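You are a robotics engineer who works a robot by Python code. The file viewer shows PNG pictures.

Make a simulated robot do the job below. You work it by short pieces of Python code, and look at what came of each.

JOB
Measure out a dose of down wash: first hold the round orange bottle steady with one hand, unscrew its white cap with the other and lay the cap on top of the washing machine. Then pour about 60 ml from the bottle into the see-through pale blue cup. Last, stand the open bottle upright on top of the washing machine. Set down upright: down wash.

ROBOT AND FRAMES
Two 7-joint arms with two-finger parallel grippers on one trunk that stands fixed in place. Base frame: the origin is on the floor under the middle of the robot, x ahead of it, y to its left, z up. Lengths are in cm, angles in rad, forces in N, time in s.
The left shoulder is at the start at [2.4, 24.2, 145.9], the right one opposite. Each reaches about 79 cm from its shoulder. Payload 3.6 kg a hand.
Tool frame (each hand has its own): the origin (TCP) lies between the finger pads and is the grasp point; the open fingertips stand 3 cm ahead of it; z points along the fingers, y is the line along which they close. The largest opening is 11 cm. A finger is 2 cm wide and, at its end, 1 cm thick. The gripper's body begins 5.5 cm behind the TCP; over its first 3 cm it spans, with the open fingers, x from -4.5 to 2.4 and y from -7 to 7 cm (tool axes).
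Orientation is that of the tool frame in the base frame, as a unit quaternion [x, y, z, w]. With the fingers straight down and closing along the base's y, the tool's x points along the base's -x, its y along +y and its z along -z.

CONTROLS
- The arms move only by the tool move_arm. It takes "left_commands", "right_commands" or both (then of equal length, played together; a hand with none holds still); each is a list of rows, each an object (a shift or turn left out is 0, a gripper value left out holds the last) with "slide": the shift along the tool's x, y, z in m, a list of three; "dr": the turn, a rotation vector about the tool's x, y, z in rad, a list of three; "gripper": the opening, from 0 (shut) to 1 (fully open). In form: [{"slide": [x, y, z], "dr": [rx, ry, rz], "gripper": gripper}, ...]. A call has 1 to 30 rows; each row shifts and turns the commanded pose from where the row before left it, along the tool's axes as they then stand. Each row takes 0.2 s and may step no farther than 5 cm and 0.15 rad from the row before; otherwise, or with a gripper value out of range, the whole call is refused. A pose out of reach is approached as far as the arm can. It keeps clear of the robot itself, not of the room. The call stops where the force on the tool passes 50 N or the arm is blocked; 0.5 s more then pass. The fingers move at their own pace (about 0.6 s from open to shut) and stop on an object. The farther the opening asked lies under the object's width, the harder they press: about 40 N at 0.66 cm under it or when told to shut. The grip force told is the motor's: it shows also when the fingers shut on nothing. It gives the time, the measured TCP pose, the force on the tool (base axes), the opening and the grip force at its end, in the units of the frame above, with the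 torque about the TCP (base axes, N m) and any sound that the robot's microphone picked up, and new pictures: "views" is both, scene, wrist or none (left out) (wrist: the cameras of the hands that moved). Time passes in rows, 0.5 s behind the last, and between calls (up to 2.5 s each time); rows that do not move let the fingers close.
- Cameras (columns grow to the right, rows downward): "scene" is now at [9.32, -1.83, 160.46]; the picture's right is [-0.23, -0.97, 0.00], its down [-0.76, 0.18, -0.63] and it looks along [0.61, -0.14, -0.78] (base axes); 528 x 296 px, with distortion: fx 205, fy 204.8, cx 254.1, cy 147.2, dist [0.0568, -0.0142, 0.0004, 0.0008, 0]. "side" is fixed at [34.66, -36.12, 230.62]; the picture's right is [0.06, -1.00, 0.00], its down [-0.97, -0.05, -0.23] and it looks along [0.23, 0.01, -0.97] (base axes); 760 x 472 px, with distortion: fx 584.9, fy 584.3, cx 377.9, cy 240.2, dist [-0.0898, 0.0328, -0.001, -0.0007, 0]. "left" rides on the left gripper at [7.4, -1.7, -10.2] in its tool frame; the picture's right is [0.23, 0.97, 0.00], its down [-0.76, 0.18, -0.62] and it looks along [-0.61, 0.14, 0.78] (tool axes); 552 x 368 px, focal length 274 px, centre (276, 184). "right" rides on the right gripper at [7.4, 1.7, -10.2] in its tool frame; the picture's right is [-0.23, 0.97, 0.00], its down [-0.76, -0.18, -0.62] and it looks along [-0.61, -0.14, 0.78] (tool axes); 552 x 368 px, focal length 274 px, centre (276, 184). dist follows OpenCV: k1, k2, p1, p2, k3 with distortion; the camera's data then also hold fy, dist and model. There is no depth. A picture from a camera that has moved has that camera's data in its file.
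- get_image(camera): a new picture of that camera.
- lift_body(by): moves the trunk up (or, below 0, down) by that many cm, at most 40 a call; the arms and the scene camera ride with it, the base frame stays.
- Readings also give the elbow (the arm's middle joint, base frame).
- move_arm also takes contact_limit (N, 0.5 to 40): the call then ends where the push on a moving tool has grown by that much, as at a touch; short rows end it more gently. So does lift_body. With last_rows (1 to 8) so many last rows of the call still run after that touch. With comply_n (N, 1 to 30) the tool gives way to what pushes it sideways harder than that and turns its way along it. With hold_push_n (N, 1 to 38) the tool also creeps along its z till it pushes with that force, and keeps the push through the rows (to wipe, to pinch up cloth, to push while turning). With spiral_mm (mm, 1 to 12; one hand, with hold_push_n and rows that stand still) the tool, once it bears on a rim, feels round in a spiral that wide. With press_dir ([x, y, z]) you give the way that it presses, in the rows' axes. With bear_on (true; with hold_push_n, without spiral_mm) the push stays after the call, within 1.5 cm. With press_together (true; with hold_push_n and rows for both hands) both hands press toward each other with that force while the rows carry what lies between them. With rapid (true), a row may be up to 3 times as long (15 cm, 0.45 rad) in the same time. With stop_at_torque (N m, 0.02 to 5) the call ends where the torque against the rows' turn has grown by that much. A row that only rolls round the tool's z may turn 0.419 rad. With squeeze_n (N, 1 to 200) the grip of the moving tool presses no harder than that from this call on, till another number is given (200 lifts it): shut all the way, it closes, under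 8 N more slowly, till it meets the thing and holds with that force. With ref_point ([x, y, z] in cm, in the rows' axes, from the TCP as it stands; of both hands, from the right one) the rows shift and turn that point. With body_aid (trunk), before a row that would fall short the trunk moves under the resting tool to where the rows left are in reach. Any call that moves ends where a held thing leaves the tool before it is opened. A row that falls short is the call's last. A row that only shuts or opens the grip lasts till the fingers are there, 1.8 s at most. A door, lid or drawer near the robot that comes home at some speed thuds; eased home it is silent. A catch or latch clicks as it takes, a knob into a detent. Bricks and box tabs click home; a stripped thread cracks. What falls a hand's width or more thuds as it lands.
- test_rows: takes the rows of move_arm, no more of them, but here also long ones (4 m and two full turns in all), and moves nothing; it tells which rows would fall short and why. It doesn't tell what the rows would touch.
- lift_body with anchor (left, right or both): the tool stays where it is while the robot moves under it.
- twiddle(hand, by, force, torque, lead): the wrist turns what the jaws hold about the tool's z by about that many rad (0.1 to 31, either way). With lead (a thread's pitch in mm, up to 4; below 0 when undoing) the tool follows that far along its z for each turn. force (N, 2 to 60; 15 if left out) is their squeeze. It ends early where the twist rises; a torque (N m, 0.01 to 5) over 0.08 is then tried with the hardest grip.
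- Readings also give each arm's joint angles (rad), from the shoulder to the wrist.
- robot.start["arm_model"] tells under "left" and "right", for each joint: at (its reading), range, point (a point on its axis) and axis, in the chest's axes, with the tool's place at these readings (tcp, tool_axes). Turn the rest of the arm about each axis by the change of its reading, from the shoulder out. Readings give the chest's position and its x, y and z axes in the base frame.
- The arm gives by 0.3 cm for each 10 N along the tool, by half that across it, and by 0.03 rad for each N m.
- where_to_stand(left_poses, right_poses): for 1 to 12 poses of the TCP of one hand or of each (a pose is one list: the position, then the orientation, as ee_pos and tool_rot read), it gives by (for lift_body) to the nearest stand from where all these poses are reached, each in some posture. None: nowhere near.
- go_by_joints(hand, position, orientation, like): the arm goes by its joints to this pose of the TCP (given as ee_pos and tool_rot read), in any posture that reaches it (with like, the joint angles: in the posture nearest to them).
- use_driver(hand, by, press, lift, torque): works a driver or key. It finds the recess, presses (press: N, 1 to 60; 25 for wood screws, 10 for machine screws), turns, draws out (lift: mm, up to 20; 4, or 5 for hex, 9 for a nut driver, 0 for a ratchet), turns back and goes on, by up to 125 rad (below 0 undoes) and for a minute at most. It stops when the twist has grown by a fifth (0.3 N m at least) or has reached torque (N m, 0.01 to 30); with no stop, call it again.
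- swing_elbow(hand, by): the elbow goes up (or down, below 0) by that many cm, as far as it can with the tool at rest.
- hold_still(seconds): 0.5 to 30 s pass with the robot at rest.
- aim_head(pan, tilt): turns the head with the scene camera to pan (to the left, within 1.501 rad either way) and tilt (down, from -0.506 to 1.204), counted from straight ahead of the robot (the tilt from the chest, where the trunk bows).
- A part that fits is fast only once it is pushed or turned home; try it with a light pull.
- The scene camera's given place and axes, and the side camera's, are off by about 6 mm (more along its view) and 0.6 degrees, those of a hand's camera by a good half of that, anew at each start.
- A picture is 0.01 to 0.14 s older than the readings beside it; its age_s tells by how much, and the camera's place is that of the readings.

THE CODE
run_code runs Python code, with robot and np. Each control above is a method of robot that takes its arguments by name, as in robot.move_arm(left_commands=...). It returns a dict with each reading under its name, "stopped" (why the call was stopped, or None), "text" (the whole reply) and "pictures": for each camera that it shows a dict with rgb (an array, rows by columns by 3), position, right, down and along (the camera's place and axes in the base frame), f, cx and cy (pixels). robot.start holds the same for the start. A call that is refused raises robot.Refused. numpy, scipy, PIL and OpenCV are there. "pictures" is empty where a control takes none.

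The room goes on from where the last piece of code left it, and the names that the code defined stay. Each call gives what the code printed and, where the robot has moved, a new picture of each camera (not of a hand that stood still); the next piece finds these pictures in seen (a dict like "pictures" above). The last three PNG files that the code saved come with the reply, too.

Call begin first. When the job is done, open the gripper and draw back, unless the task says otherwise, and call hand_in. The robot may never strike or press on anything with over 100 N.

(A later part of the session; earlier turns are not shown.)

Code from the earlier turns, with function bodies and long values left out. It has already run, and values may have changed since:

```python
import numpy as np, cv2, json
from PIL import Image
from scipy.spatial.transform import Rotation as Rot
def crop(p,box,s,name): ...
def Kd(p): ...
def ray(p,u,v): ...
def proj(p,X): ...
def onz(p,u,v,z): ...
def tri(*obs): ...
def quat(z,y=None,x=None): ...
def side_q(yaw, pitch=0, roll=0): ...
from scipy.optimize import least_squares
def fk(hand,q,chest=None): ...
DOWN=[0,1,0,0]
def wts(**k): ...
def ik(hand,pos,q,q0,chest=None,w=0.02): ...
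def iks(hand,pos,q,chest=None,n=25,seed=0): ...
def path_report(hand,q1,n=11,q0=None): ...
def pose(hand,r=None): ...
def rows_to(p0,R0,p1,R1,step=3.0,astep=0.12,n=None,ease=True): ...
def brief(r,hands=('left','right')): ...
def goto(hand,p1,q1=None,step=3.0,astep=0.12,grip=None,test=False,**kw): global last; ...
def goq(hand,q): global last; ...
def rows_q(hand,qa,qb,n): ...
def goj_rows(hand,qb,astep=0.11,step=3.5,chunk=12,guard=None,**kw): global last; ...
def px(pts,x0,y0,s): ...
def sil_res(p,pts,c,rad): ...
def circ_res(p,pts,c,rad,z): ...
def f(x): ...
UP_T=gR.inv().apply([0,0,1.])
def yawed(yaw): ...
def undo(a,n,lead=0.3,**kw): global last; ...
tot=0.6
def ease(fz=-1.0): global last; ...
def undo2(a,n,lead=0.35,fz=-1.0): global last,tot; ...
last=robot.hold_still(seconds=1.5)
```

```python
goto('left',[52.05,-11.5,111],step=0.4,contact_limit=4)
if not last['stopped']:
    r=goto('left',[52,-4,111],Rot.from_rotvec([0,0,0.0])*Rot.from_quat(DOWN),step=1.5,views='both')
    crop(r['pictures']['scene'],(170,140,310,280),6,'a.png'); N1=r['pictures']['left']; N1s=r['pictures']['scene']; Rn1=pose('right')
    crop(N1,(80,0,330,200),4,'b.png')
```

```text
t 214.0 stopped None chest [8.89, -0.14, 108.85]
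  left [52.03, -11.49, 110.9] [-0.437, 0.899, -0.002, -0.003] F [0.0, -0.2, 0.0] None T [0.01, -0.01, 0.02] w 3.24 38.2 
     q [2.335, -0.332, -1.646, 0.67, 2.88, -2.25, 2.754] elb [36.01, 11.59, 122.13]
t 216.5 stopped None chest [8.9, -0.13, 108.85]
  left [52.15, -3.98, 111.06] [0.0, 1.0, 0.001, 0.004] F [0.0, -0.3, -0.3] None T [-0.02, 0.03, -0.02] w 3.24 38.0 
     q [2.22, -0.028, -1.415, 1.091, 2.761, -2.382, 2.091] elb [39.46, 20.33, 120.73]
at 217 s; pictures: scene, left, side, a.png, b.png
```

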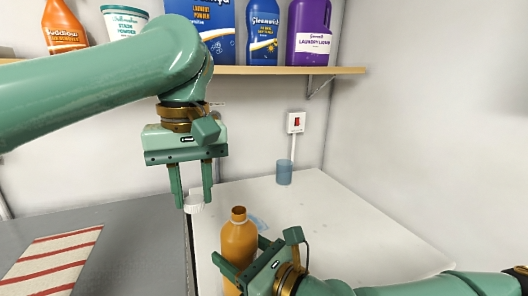

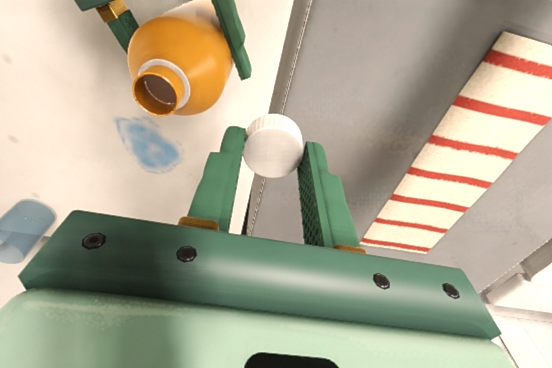

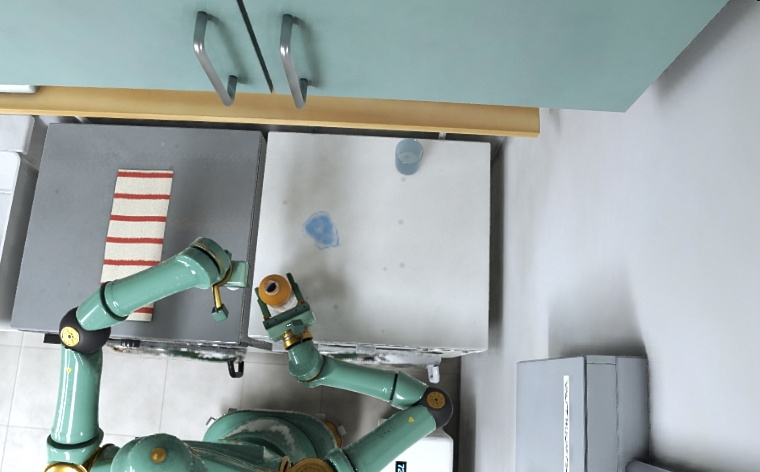

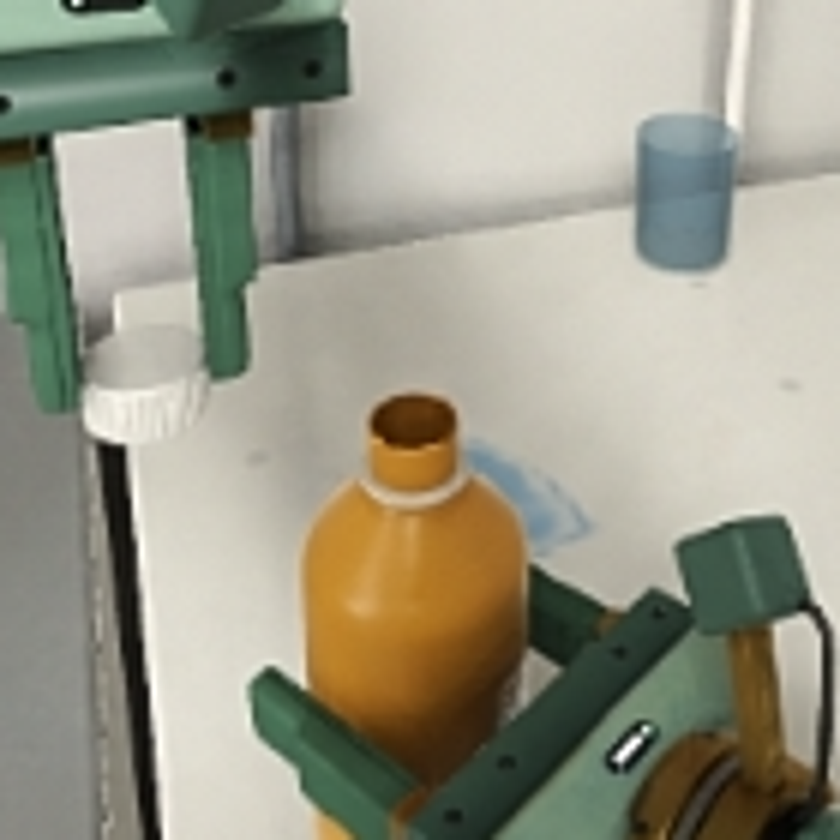

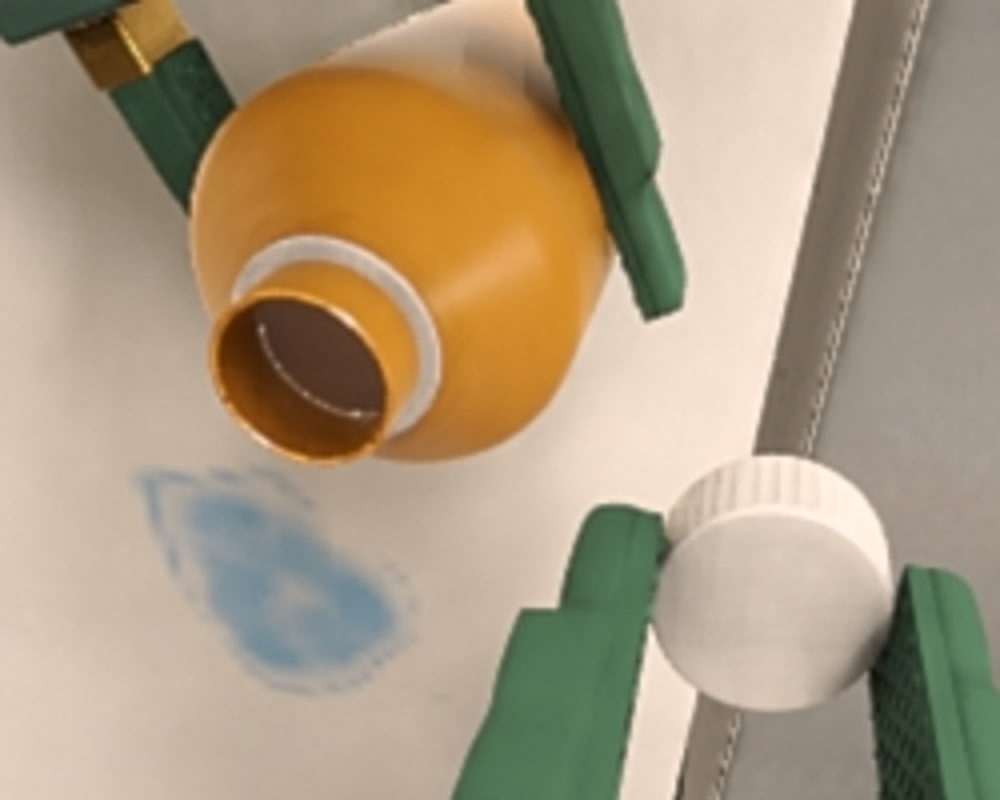

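```python
mp=px([(210,360),(228,412),(270,447),(325,465),(370,453),(392,405),(372,345),(325,302),(272,287),(228,310)],80,0,4)
s=least_squares(lambda x:np.r_[circ_res(N1,mp,x[:2],x[2],x[3]),5*(x[:2]-[52.05,-11.5])],[52,-11.5,1.3,105.6]);print('mouth',s.x,s.fun)
goto('right',[52.1,-11.5,98.3],yawed(0.5),step=0.8)
goto('right',[66,-36,98.3],yawed(-0.15),step=2.0)
goto('left',[54,-11,96],DOWN,step=2.0,test=True)
```

```text
mouth [ 52.249 -11.23    1.312 105.282] [-0.269  0.271 -0.321  0.167  0.565 -0.197 -0.458  0.036  0.739 -0.525  0.993  1.349]
t 218.3 stopped None chest [9.12, -0.11, 108.76]
  right [52.14, -11.48, 98.29] [0.721, 0.179, 0.649, -0.166] F [-0.6, -0.5, -3.3] None T [0.02, -0.01, 0.01] w 7.04 39.0 
     q [1.312, 0.979, -1.363, 2.447, 0.129, -1.112, -1.426] elb [28.51, -48.73, 99.01]
t 222.4 stopped None chest [9.41, -0.08, 108.08]
  right [65.95, -36.03, 98.15] [0.739, -0.057, 0.669, 0.047] F [0.3, -0.5, -3.1] None T [0.01, -0.03, 0.03] w 7.04 39.4 
     q [1.339, 1.157, -1.223, 1.979, 0.183, -1.1, -1.311] elb [25.01, -51.6, 101.11]
every row is in reach
at 222 s; pictures: scene, right, side
```

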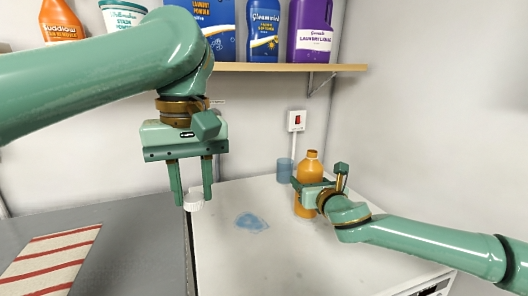

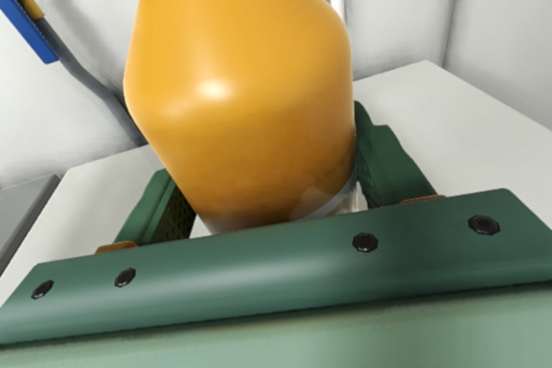

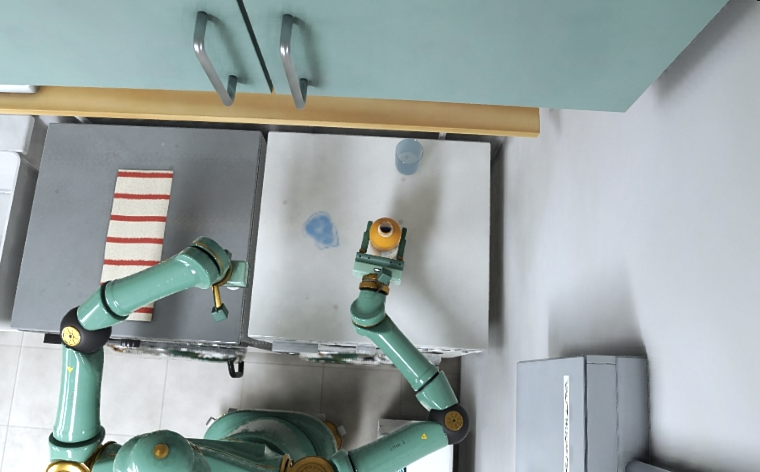

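```python
if not last['stopped'] and last['right_ee_pos'][1]<-33:
    goto('left',[53,-11.5,100],DOWN,step=2.0)
    goto('left',[53,-11.5,90.2],DOWN,step=1.5,contact_limit=4)
    if not last['stopped']:
        goto('left',[53,-11.5,87.9],DOWN,step=0.15,contact_limit=2.5)
    last=robot.hold_still(seconds=1.5);brief(last,('left',))
```

```text
t 225.0 stopped None chest [9.41, -0.1, 108.08]
  left [52.88, -11.55, 100.11] [0.004, 1.0, -0.002, 0.0] F [-0.5, -0.5, -0.1] None T [0.04, 0.0, 0.02] w 3.24 38.0 
     q [2.019, -0.234, -1.428, 0.962, 2.435, -2.183, 1.979] elb [40.11, 14.13, 113.34]
t 229.4 stopped None chest [9.4, -0.08, 108.11]
  left [52.76, -11.36, 89.98] [-0.001, 1.0, 0.002, 0.0] F [-0.1, -0.8, -0.7] None T [0.02, 0.01, -0.01] w 3.24 38.7 
     q [1.803, -0.201, -1.47, 1.068, 2.173, -2.032, 1.943] elb [41.07, 15.05, 106.94]
t 232.1 stopped stopped in row 11 (left hand): the force on the tool changed by as much as was asked; the commanded pose now lies on the row's line, as far along as the tool got chest [9.39, -0.09, 108.11]
  left [52.91, -11.31, 89.0] [-0.001, 1.0, 0.002, 0.0] F [-0.6, 0.2, 0.1] None T [0.01, -0.01, -0.02] w 3.24 38.3 
     q [1.782, -0.204, -1.475, 1.056, 2.145, -2.014, 1.925] elb [41.12, 14.98, 106.47]
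t 233.6 stopped None chest [9.4, -0.09, 108.11]
  left [52.91, -11.32, 89.0] [-0.001, 1.0, 0.002, 0.0] F [0.1, 0.5, 0.7] [0.02, 0.04, 0.01] T [0.01, 0.02, 0.05] w 3.24 38.2 
     q [1.782, -0.204, -1.475, 1.056, 2.145, -2.014, 1.925] elb [41.12, 14.98, 106.47]
at 234 s; pictures: scene, left, side
```

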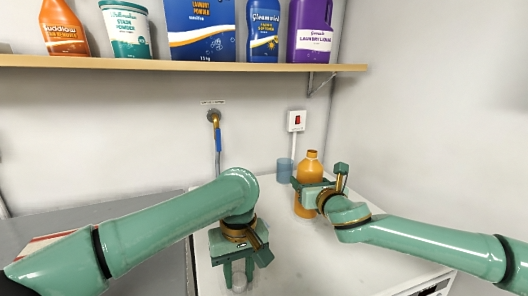

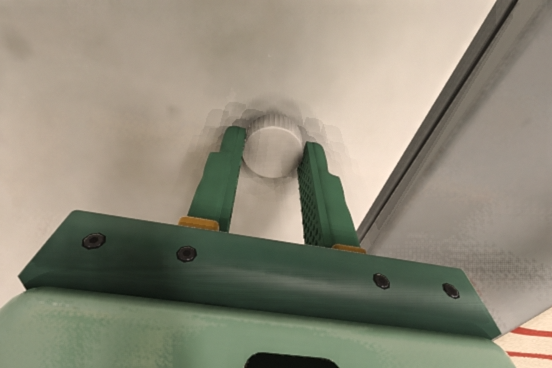

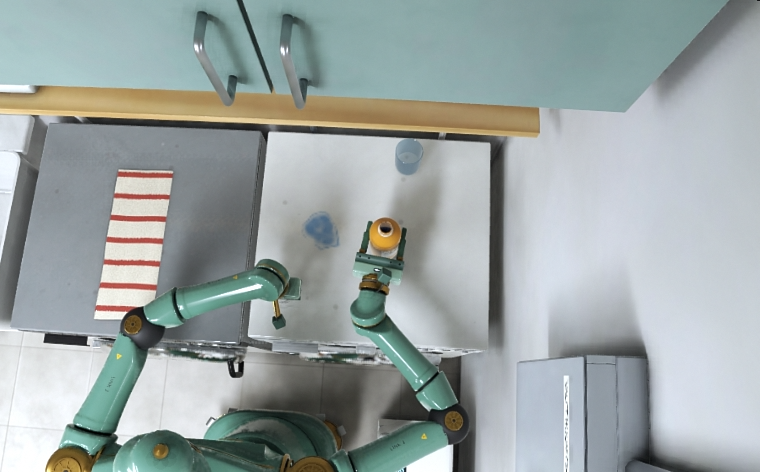

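```python
for i in range(4):
    last=robot.move_arm(left_commands=[{'slide':[0,0,0.001]}]+[{}]*5); print(last['left_ee_pos'],last['left_mean force'])
    if last['left_mean force'][2]>1.2: break
if last['left_mean force'][2]>1.2:
    last=robot.move_arm(left_commands=[{'gripper':0.36},{'gripper':0.45},{'gripper':0.5},{}]); brief(last,('left',))
    goto('left',[52.9,-11.3,98],step=1.5)
```

```text
[52.9, -11.32, 88.98] [0.56, -0.03, 1.87]
t 236.2 stopped None chest [9.4, -0.09, 108.11]
  left [52.98, -11.43, 88.83] [-0.001, 1.0, 0.003, -0.001] F [-0.1, -0.3, -1.0] [0.21, -0.15, 0.29] T [-0.01, -0.02, 0.0] w 5.53 0.0 
     q [1.78, -0.206, -1.477, 1.051, 2.145, -2.014, 1.922] elb [41.26, 14.97, 106.36]
t 238.7 stopped None chest [9.4, -0.11, 108.11]
  left [52.9, -11.38, 98.01] [0.0, 1.0, 0.003, -0.001] F [-0.5, -0.6, 0.1] None T [-0.01, -0.02, 0.01] w 5.53 0.0 
     q [1.974, -0.229, -1.433, 0.986, 2.384, -2.162, 1.981] elb [40.67, 14.34, 112.4]
at 239 s; pictures: scene, left, side
```

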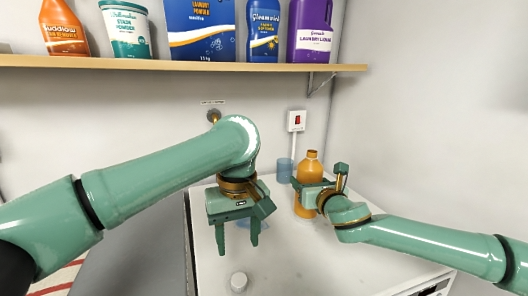

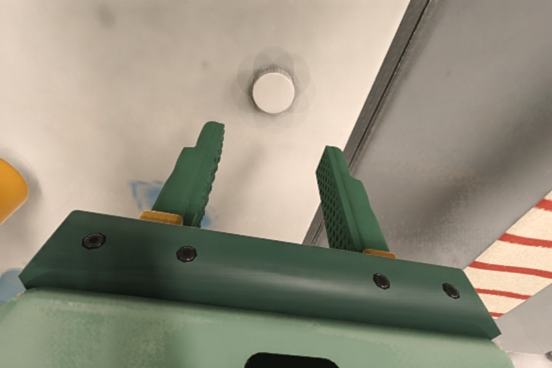

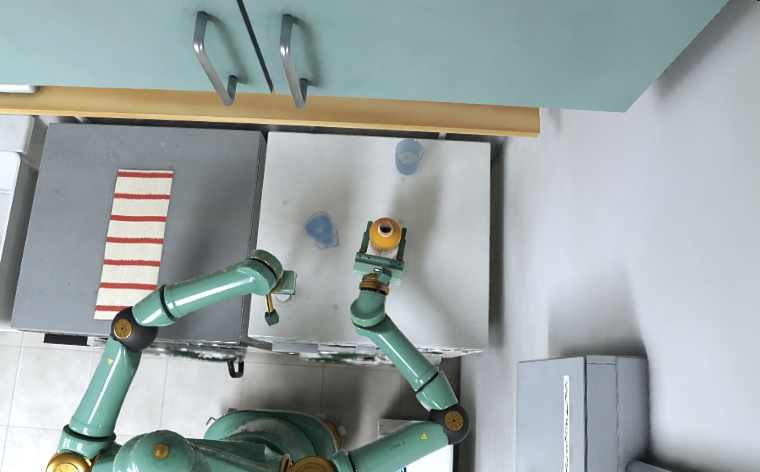

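```python
goto('left',[54,-3,102],DOWN,step=2.5)
LQ=Rot.from_quat(side_q(-0.9,0.35,np.pi))
q,e=ik('left',[70,-14,99],LQ.as_quat(),last['left_joint angles'],w=0.05);print(q,e)
goto('left',[70,-14,99],LQ,step=2.0,astep=0.1,test=True)
```

```text
t 240.5 stopped None chest [9.4, -0.09, 108.11]
  left [53.98, -2.72, 102.06] [0.002, 1.0, -0.003, -0.002] F [0.4, 0.4, -0.5] None T [0.03, 0.02, 0.01] w 5.53 0.0 
     q [2.049, 0.045, -1.436, 1.237, 2.524, -2.215, 2.011] elb [41.64, 22.69, 114.95]
[ 1.729  0.083 -1.471  1.157  1.177 -0.491  0.538] 0.0004379085042411429
every row is in reach
at 241 s; pictures: scene, left, side
```

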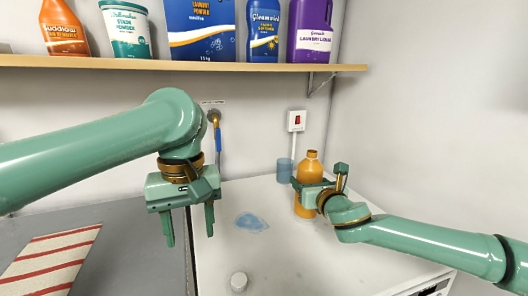

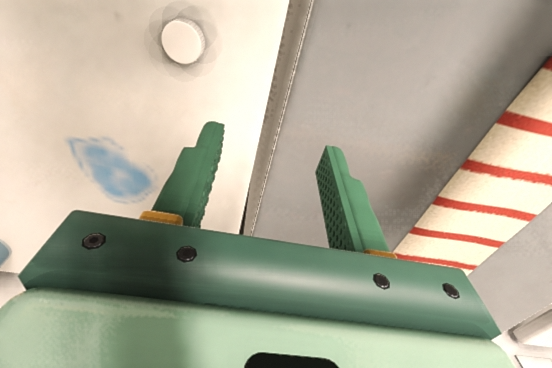

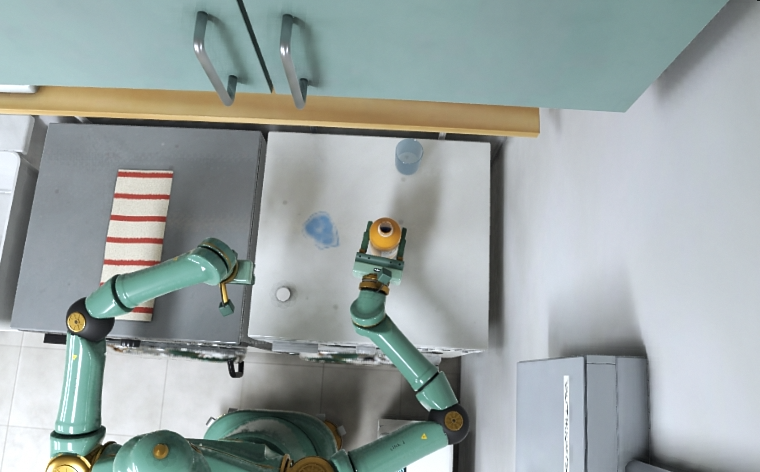

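```python
goto('left',[70,-14,99],LQ,step=2.0,astep=0.1,grip=1.0)
if not last['stopped']:
    last=robot.lift_body(by=-8,anchor='both'); brief(last); print(last['text'][-350:])
r=robot.aim_head(pan=-0.5,tilt=0.15)
crop(robot.get_image(camera='left')['pictures']['left'],(0,0,552,368),2,'a.png')
```

```text
t 244.5 stopped None chest [9.46, 0.0, 108.18]
  left [70.05, -14.05, 98.91] [0.355, 0.739, -0.248, 0.516] F [0.2, -0.1, 0.6] None T [0.0, 0.0, 0.02] w 10.97 0.0 
     q [1.499, 0.007, -1.065, 1.152, 1.105, -0.752, 0.33] elb [41.36, 21.57, 98.91]
t 246.4 stopped None chest [13.0, 0.05, 100.08]
  left [70.07, -14.04, 99.1] [0.355, 0.739, -0.247, 0.516] F [-0.2, 0.1, -0.6] None T [0.02, 0.02, 0.02] w 10.97 0.1 
     q [1.702, 0.026, -0.993, 1.339, 1.129, -1.005, 0.559] elb [45.54, 22.56, 93.75]
  right [65.9, -36.04, 98.2] [0.739, -0.056, 0.67, 0.047] F [-0.4, 0.4, -3.1] None T [0.03, -0.02, 0.0] w 7.04 39.3 
     q [1.559, 1.258, -1.114, 2.155, 0.494, -1.222, -1.452] elb [26.66, -53.01, 95.93]
04
right_grip_force: 39.3
right_joint angles: [1.559, 1.258, -1.114, 2.155, 0.494, -1.222, -1.452]
right_elbow: [26.66, -53.01, 95.93]
trunk travel left (down, up): [-11.4, 64.9]
chest position: [13.0, 0.05, 100.08]
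chest axes: [[0.9329, 0.0001, -0.3601], [0.0, 1.0, 0.0003], [0.3601, -0.0003, 0.9329]]
head pan, tilt: [-0.349, 0.351]
stops so far: 1
at 248 s; pictures: scene, left, side, a.png
```

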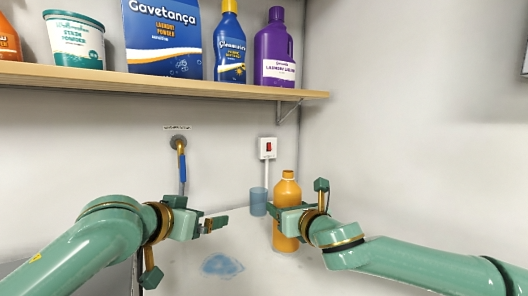

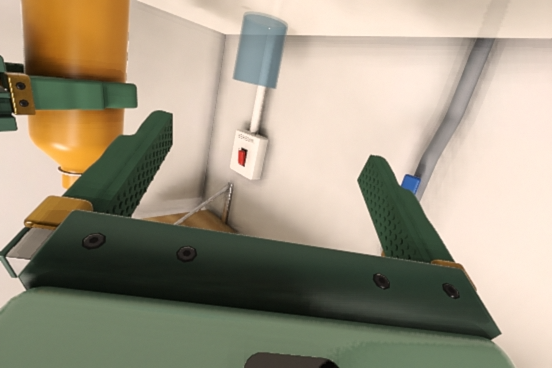

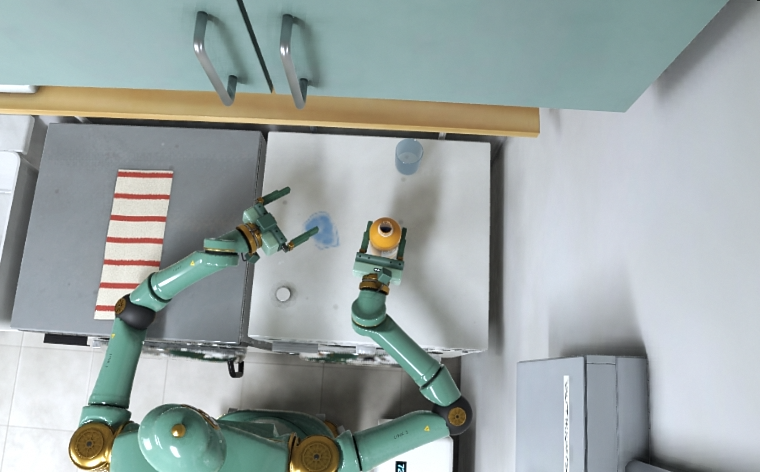

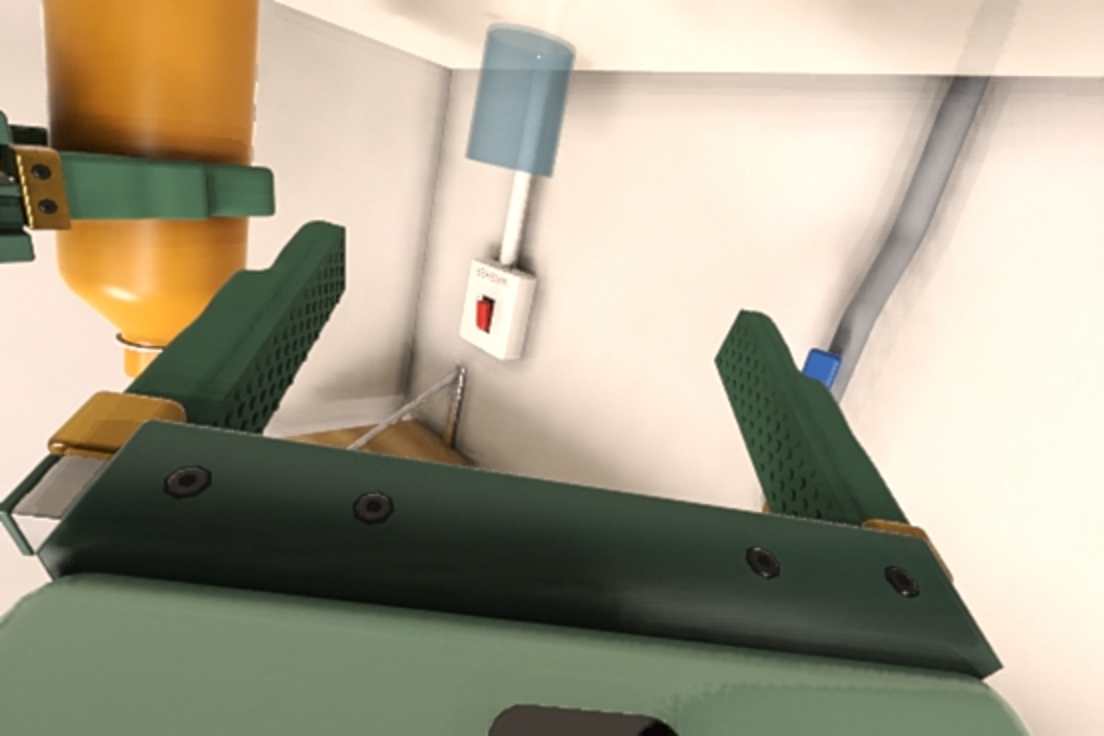

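```python
import time
last=robot.swing_elbow(hand='left',by=10); brief(last,('left',))
LQ=Rot.from_quat(side_q(-0.92,0.45,np.pi+0.2))
goto('left',[74,-19,97],LQ,step=1.5,astep=0.08)
last=robot.move_arm(right_commands=[{'gripper':0.0},{},{}],squeeze_n=30)
def weigh(n=4):
    global last
    w=[]
    for i in range(n):
        last=robot.hold_still(seconds=30); w.append(last['right_mean force'])
    w=np.array(w); print('Fz',w[:,2],'mean',w.mean(0)); return -w[:,2].mean()
t=time.time(); W0=weigh(6); print(time.time()-t)
def lview(name=None):
    p=robot.get_image(camera='left')['pictures']['left']
    if name: Image.fromarray(p['rgb'][::-1,::-1]).resize((1104,736),Image.BICUBIC).save(name)
    return p
E0=lview('a.png')
```

```text
t 248.9 stopped None chest [13.09, -0.05, 99.99]
  left [70.12, -13.99, 99.08] [0.354, 0.74, -0.248, 0.516] F [0.1, 0.2, -0.1] None T [-0.02, 0.0, -0.01] w 10.97 0.0 
     q [2.059, 0.141, -1.532, 1.344, 1.222, -0.614, 0.812] elb [46.18, 25.65, 103.05]
t 250.7 stopped None chest [13.07, -0.06, 100.0]
  left [73.74, -19.22, 96.82] [0.451, 0.716, -0.188, 0.498] F [-0.6, -0.5, 0.2] None T [-0.02, 0.0, 0.01] w 10.97 0.1 
     q [2.03, -0.143, -1.497, 0.841, 1.648, -0.641, 0.087] elb [45.09, 16.91, 102.36]
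Fz [-2.99 -2.94 -2.97 -3.   -2.97 -2.91] mean [-0.002 -0.008 -2.963]
374.3943235874176
at 432 s; pictures: scene, left, side, a.png
```

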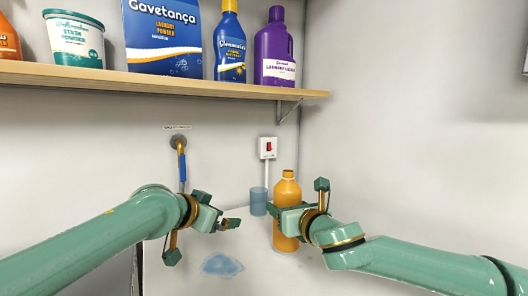

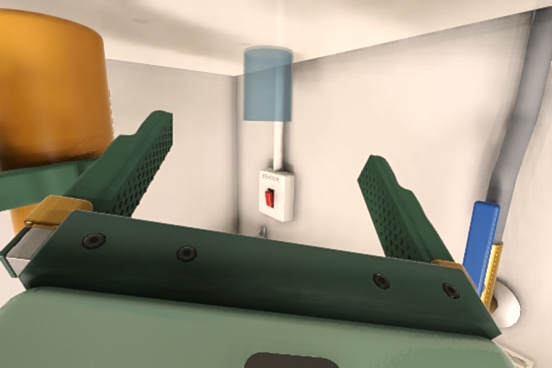

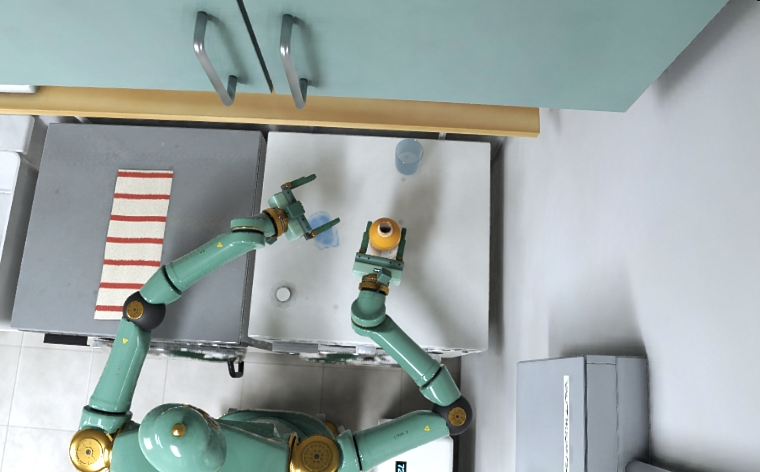

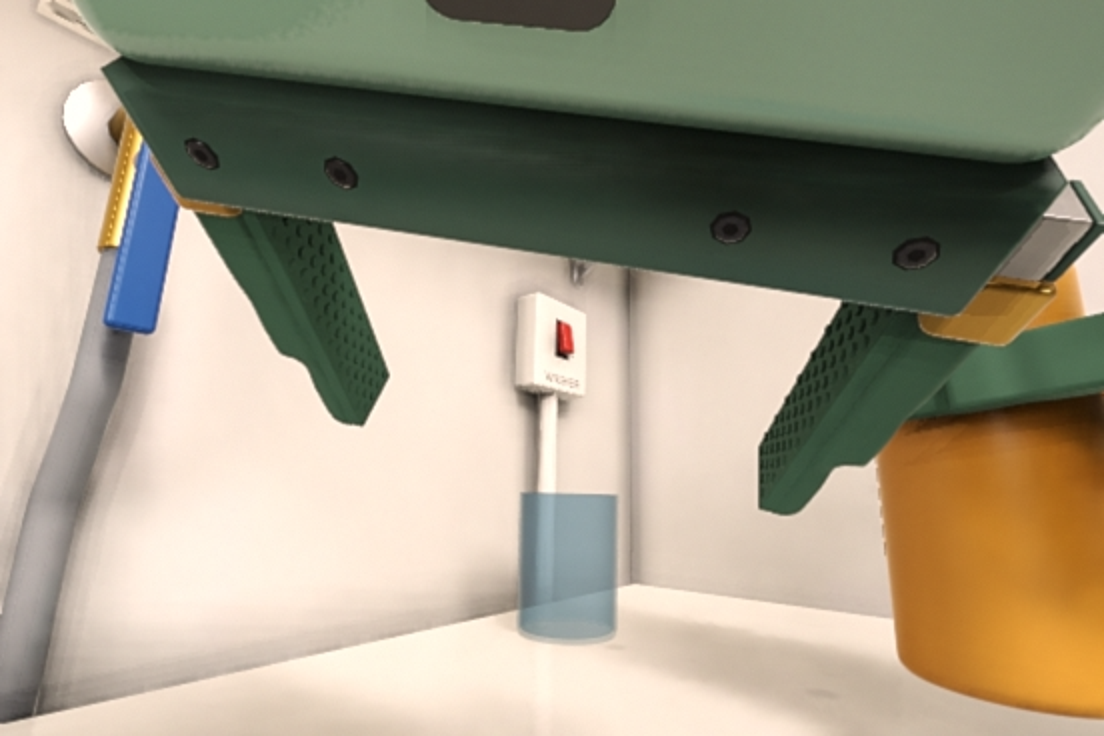

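```python
LIP_T=10.2*UP_T+np.array([0,-1.3,0]); CC=np.array([89.5,-40.95]); YAW=-0.62
def pour_pose(th,yaw=None,off=(0,0,0)):
    yaw=YAW if yaw is None else yaw
    h=np.array([np.cos(yaw),np.sin(yaw),0]); d=np.array([-np.sin(yaw),np.cos(yaw),0])
    R=Rot.from_rotvec(-np.radians(th)*h)*yawed(yaw)
    z=np.interp(th,[0,30,45,60,70,80,120],[109,107.5,105,101.5,99.3,97.3,97.0])
    b=np.interp(th,[0,30,45,60,70,120],[9,4,2,1.0,0.9,0.9])
    lip=np.r_[CC,z]-b*d+np.array(off)
    return lip-R.apply(LIP_T),R,lip
# points on bottle and hand in tool frame
ax=UP_T; e1=np.array([0,1,0.]); e1-=ax*(e1@ax); e2=np.cross(ax,e1)
prof=[(-10,3.55),(-5,3.55),(0,3.55),(4.7,3.55),(6,2.8),(8,1.65),(8.5,1.65),(8.6,1.3),(10.2,1.3)]
ss=np.linspace(-10,10.2,60); rr=np.interp(ss,*zip(*prof))
BP=np.array([ax*s+r_*(np.cos(a)*e1+np.sin(a)*e2) for s,r_ in zip(ss,rr) for a in np.linspace(0,2*np.pi,24,endpoint=False)])
HP=np.array([[x,y,z] for x in(-4.5,2.4) for y in(-7,7) for z in(-5.5,-8.5,-11)]+[[7.4+a,1.7+b,-10.2+c] for a in(-2,2) for b in(-2,2) for c in(-2,2)])
def cupdist(X):
    rho=np.linalg.norm(X[:,:2]-CC,axis=1); return np.hypot(np.maximum(rho-3.5,0),np.maximum(X[:,2]-94.6,0)).min()
q=np.array(last['right_joint angles'])
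for th in [0,15,30,45,60,70,80,90,100]:
    p,R,lip=pour_pose(th); q,e=ik('right',p,R.as_quat(),q,w=0.05)
    B=p+R.apply(BP);Hh=p+R.apply(HP)
    print(th,p.round(1),'q',q.round(2),'e %.2f'%e,'elb',fk('right',q)[2][3].round(0),'zmin %.1f %.1f cup %.1f %.1f ymin %.1f'%(B[:,2].min(),Hh[:,2].min(),cupdist(B),cupdist(Hh),B[:,1].min()))
print(proj(E0,[[*CC,94.55],[*CC,85.3]]))
```

```text
0 [ 83.5 -49.3  98.8] q [ 1.79  0.73 -1.2   1.03  0.31 -1.08 -1.57] e 0.00 elb [ 40. -43.  97.] zmin 88.8 94.8 cup 3.3 3.3 ymin -52.9
15 [ 83.5 -49.4  98.7] q [ 1.82  0.72 -1.28  1.02  0.33 -1.1  -1.77] e 0.00 elb [ 40. -43.  97.] zmin 88.2 93.1 cup 4.2 4.0 ymin -55.0
30 [ 83.6 -49.3  99.3] q [ 1.87  0.71 -1.35  1.    0.35 -1.13 -1.99] e 0.00 elb [ 40. -42.  98.] zmin 88.9 92.4 cup 4.6 4.5 ymin -56.6
45 [ 83.6 -49.2  98.7] q [ 1.89  0.7  -1.43  0.98  0.35 -1.15 -2.17] e 0.00 elb [ 41. -42.  98.] zmin 89.1 91.0 cup 4.0 2.8 ymin -57.9
60 [ 83.4 -49.5  97.5] q [ 1.9   0.71 -1.51  0.99  0.33 -1.16 -2.34] e 0.00 elb [ 40. -42.  98.] zmin 89.4 89.5 cup 2.5 3.3 ymin -59.0
70 [ 83.1 -49.8  97. ] q [ 1.91  0.72 -1.56  0.99  0.32 -1.17 -2.46] e 0.00 elb [ 40. -43.  98.] zmin 90.3 89.1 cup 1.8 4.3 ymin -59.8
80 [ 83.  -50.   96.8] q [ 1.92  0.72 -1.62  1.    0.32 -1.17 -2.59] e 0.00 elb [ 40. -43.  99.] zmin 91.6 89.2 cup 1.2 5.3 ymin -60.2
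90 [ 83.  -50.   98.5] q [ 1.97  0.72 -1.66  1.    0.34 -1.17 -2.76] e 0.00 elb [ 40. -43. 100.] zmin 95.0 91.5 cup 1.8 5.2 ymin -60.2
100 [ 83.3 -49.7 100.2] q [ 2.01  0.71 -1.71  0.99  0.36 -1.17 -2.93] e 0.00 elb [ 40. -42. 101.] zmin 95.9 92.7 cup 2.3 5.2 ymin -59.8
[[267.909 122.288]
 [269.232  50.463]]
at 432 s; pictures: none, as the robot has not moved
```

```python
def tilt_rows(th0,th1,dth,p0,R0,off=(0,0,0)):
    n=max(1,int(np.ceil(abs(th1-th0)/dth))); rows=[]; pp,Rp=p0,R0
    for th in np.linspace(th0,th1,n+1)[1:]:
        p,R,_=pour_pose(th,off=off)
        rows.append({'slide':[float(v) for v in Rp.inv().apply(p-pp)/100],'dr':[float(v) for v in (Rp.inv()*R).as_rotvec()]}); pp,Rp=p,R
    return rows
def state():
    p,R=pose('right'); a=R.apply(UP_T); return np.degrees(np.arccos(a[2])),p+R.apply(LIP_T)
p,R,_=pour_pose(0)
goto('right',p,R,step=1.5,astep=0.06)
print(robot.test_rows(right_commands=tilt_rows(0,98,4,*pose('right')))['text'])
if not last['stopped'] and last['right_elbow'][2]>92:
    last=robot.move_arm(right_commands=tilt_rows(0,45,2.5,*pose('right'))); brief(last,('right',)); print(state())
E1=lview('a.png')
```

```text
t 435.9 stopped None chest [13.08, -0.07, 100.0]
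  right [83.52, -49.35, 98.76] [0.706, -0.228, 0.64, 0.202] F [0.1, -0.6, -3.6] None T [-0.01, -0.05, 0.03] w 7.04 38.7 
     q [1.758, 0.723, -1.126, 1.038, 0.29, -1.077, -1.609] elb [39.9, -42.68, 95.8]
every row is in reach
t 440.0 stopped None chest [13.08, -0.02, 100.12]
  right [83.59, -49.23, 98.77] [0.73, 0.032, 0.503, 0.461] F [-0.7, -1.1, -2.8] None T [0.07, -0.08, 0.01] w 7.04 38.5 
     q [1.861, 0.693, -1.37, 0.979, 0.323, -1.154, -2.197] elb [40.48, -41.73, 97.93]
(np.float64(45.067097014121565), array([ 88.352, -42.626, 105.057]))
at 440 s; pictures: scene, right, side, a.png
```

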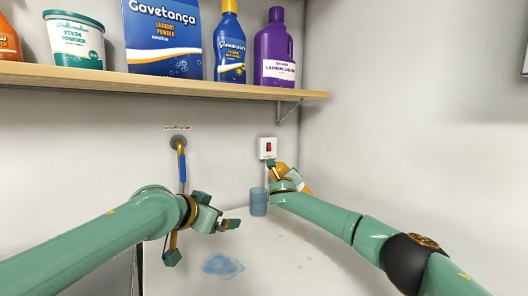

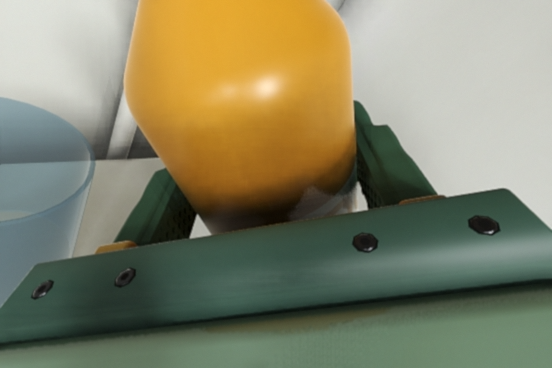

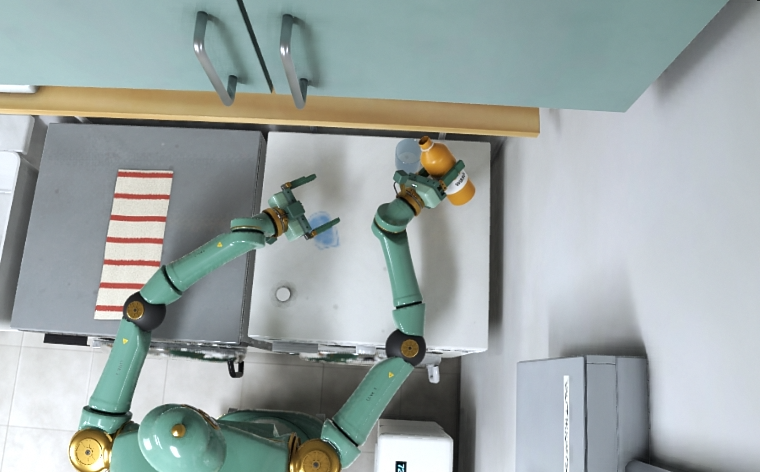

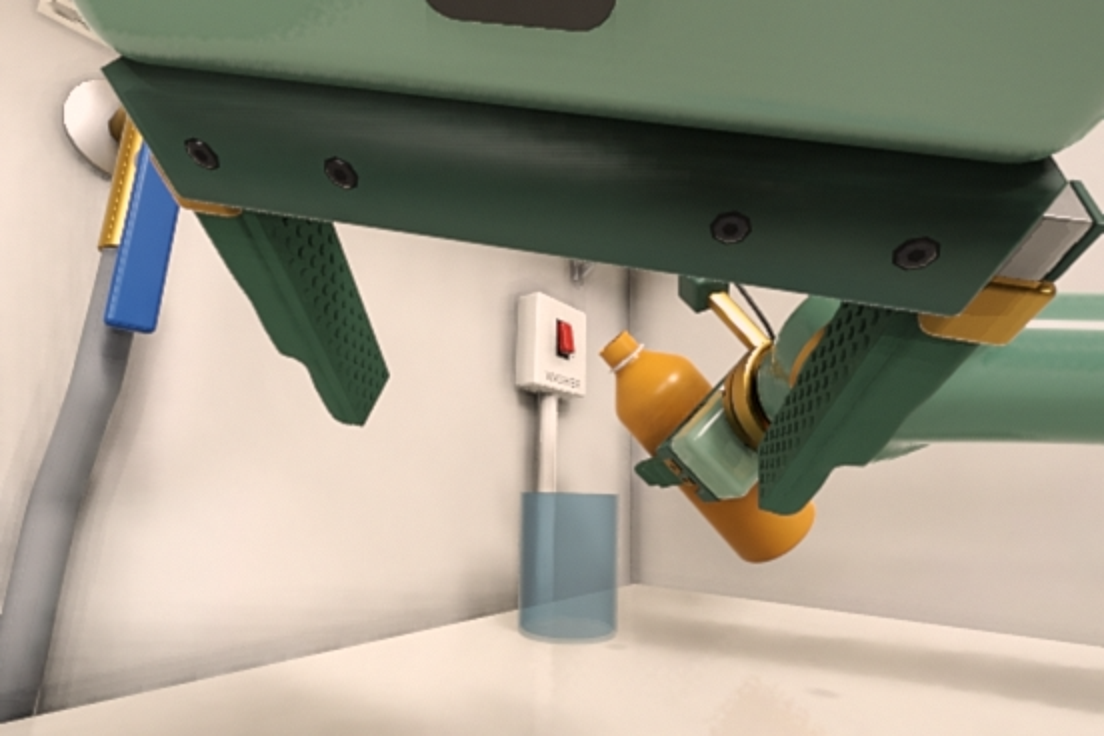

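```python
last=robot.move_arm(right_commands=tilt_rows(45,68,1.5,*pose('right')),views='both'); brief(last,('right',)); print(state())
def lcrop(p,s=6): return np.array(Image.fromarray(p['rgb'][::-1,::-1]).crop((235,185,365,335)).resize((130*s,150*s),Image.BICUBIC))
E1=lview(); Image.fromarray(lcrop(E1)).save('a.png')
S=robot.get_image(camera='side')['pictures']['side']; crop(S,(370,120,490,220),8,'b.png')
lip=state()[1]; u,v=proj(E1,lip)[0]; print('lip in crop',((551-u)-235+.5)*6,((367-v)-185+.5)*6)
print('side',(proj(S,[lip,[*CC,94.55]])-[370,120]+.5)*8)
```

```text
t 443.7 stopped None chest [13.08, -0.02, 100.12]
  right [83.33, -49.76, 97.07] [0.698, 0.169, 0.408, 0.564] F [-0.1, 0.3, -3.1] None T [0.11, -0.05, 0.0] w 7.04 39.2 
     q [1.868, 0.716, -1.485, 0.995, 0.288, -1.155, -2.464] elb [40.25, -42.47, 97.6]
(np.float64(67.85005498230096), array([ 89.041, -41.623,  99.713]))
lip in crop 328.997777222968 141.1208109267319
side [[350.538 201.727]
 [319.754 250.772]]
at 444 s; pictures: scene, right, side, a.png, b.png
```

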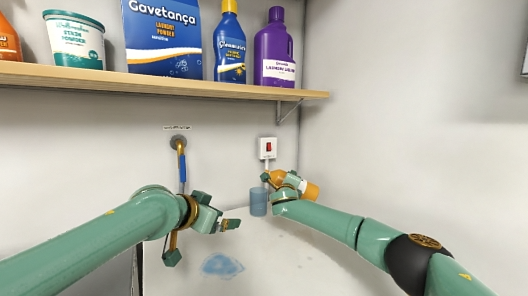

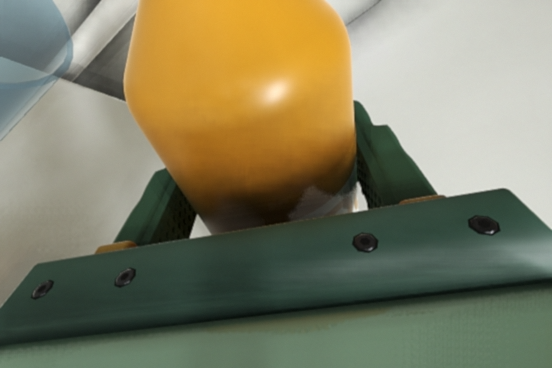

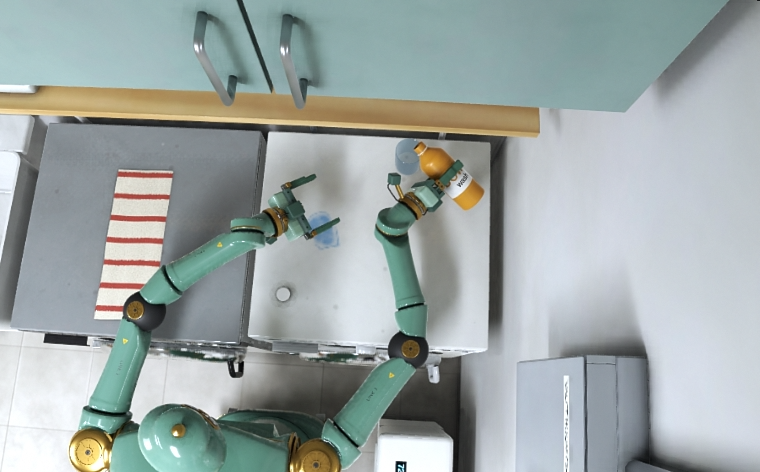

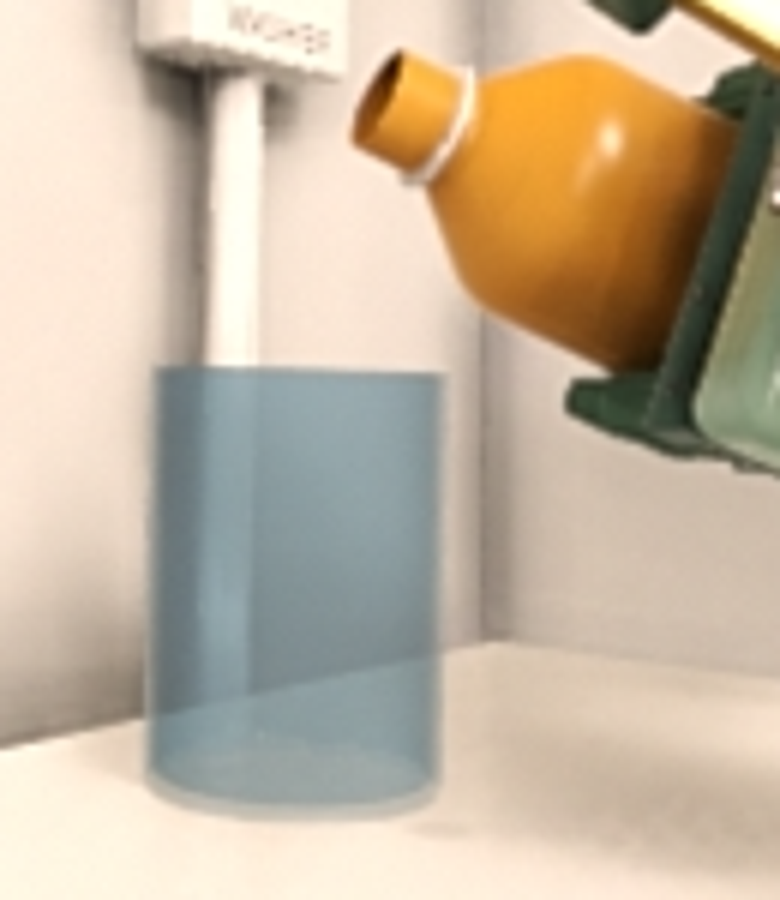

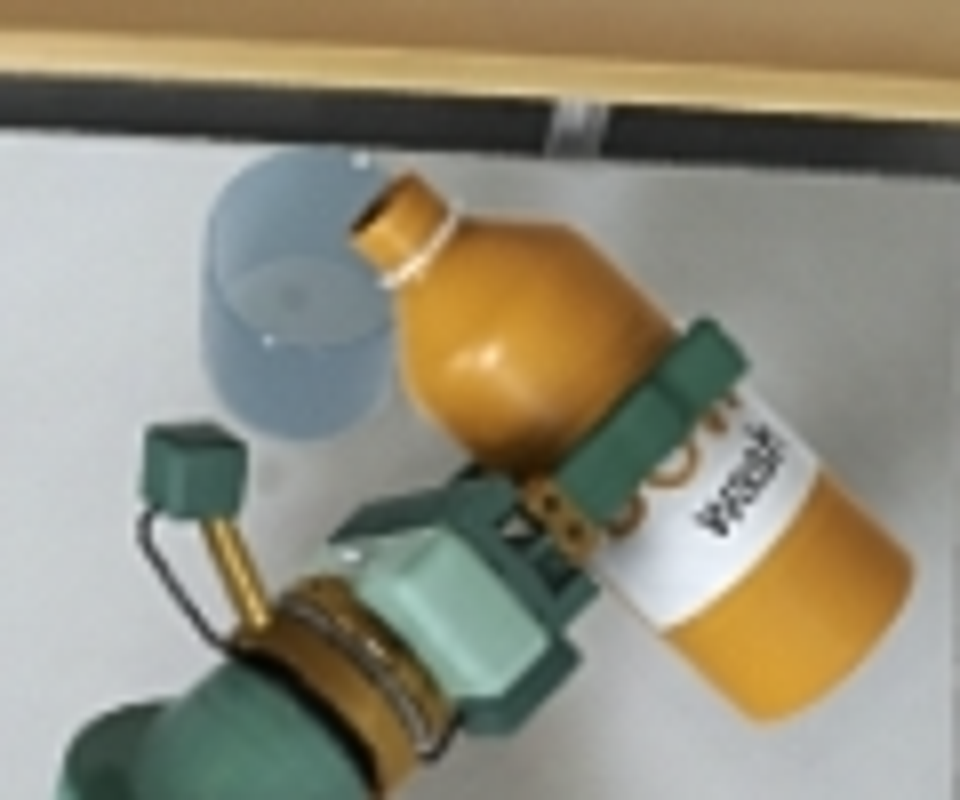

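```python
OFF=np.array([0.25,0.55,0])
def cupimg(p): return p['rgb'][::-1,::-1].astype(float)
def prof_(p):
    a=cupimg(p); ref=a[250:300,240:254].mean((0,1))   # wall left of the cup
    return (a[240:324,266:303]/ref)
REF=np.mean([prof_(lview()) for _ in range(4)],0)
def change(p):
    d=prof_(p)-REF
    return float(np.abs(d[68:78].mean((0,1))).max()), float(np.abs(d[12:55].mean(0)-d[12:55].mean((0,1))).max())
TH=68; CMD=pour_pose(68)[:2]
def tilt(th,dth=0.75,hold=0):
    global last,TH,CMD
    rows=tilt_rows(TH,th,dth,*CMD,off=OFF)+[{}]*hold
    last=robot.move_arm(right_commands=rows); TH=th; CMD=pour_pose(th,off=OFF)[:2]
    p=lview(); s=state(); print('t',last['clock'],'cmd',th,'meas %.2f'%s[0],s[1].round(2),'chg %.3f %.3f'%change(p),last.get('right_mean force'),last['stopped'])
    return p
def montage(ps,name='a.png',s=4):
    ims=[np.array(Image.fromarray(p['rgb'][::-1,::-1]).crop((250,195,330,330)).resize((80*s,135*s),Image.BICUBIC)) for p in ps]
    Image.fromarray(np.hstack(ims)).save(name)
ps=[]
for th in [69,71,73,75,77,78.5]:
    ps.append(tilt(th,0.5,hold=3))
    c=change(ps[-1])
    if c[0]>0.05 or c[1]>0.06 or last['stopped']: break
montage(ps[-5:])
```

```text
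t 444.7 cmd 69 meas 69.21 [ 89.29 -41.06  99.53] chg 0.019 0.037 [-0.28, 0.07, -3.02] None
t 446.2 cmd 71 meas 70.77 [ 89.35 -41.06  99.02] chg 0.017 0.035 [0.2, 0.15, -3.02] None
t 447.7 cmd 73 meas 73.24 [ 89.36 -41.07  98.66] chg 0.013 0.035 [0.31, 0.08, -2.95] None
t 449.2 cmd 75 meas 75.12 [ 89.35 -41.03  98.3 ] chg 0.013 0.034 [-0.22, 0.24, -3.01] None
t 450.7 cmd 77 meas 76.96 [ 89.38 -41.06  97.93] chg 0.009 0.033 [-0.09, 0.07, -3.01] None
t 452.0 cmd 78.5 meas 78.78 [ 89.26 -41.16  97.61] chg 0.013 0.032 [-0.09, 0.03, -2.69] None
at 452 s; pictures: scene, right, side, a.png
```

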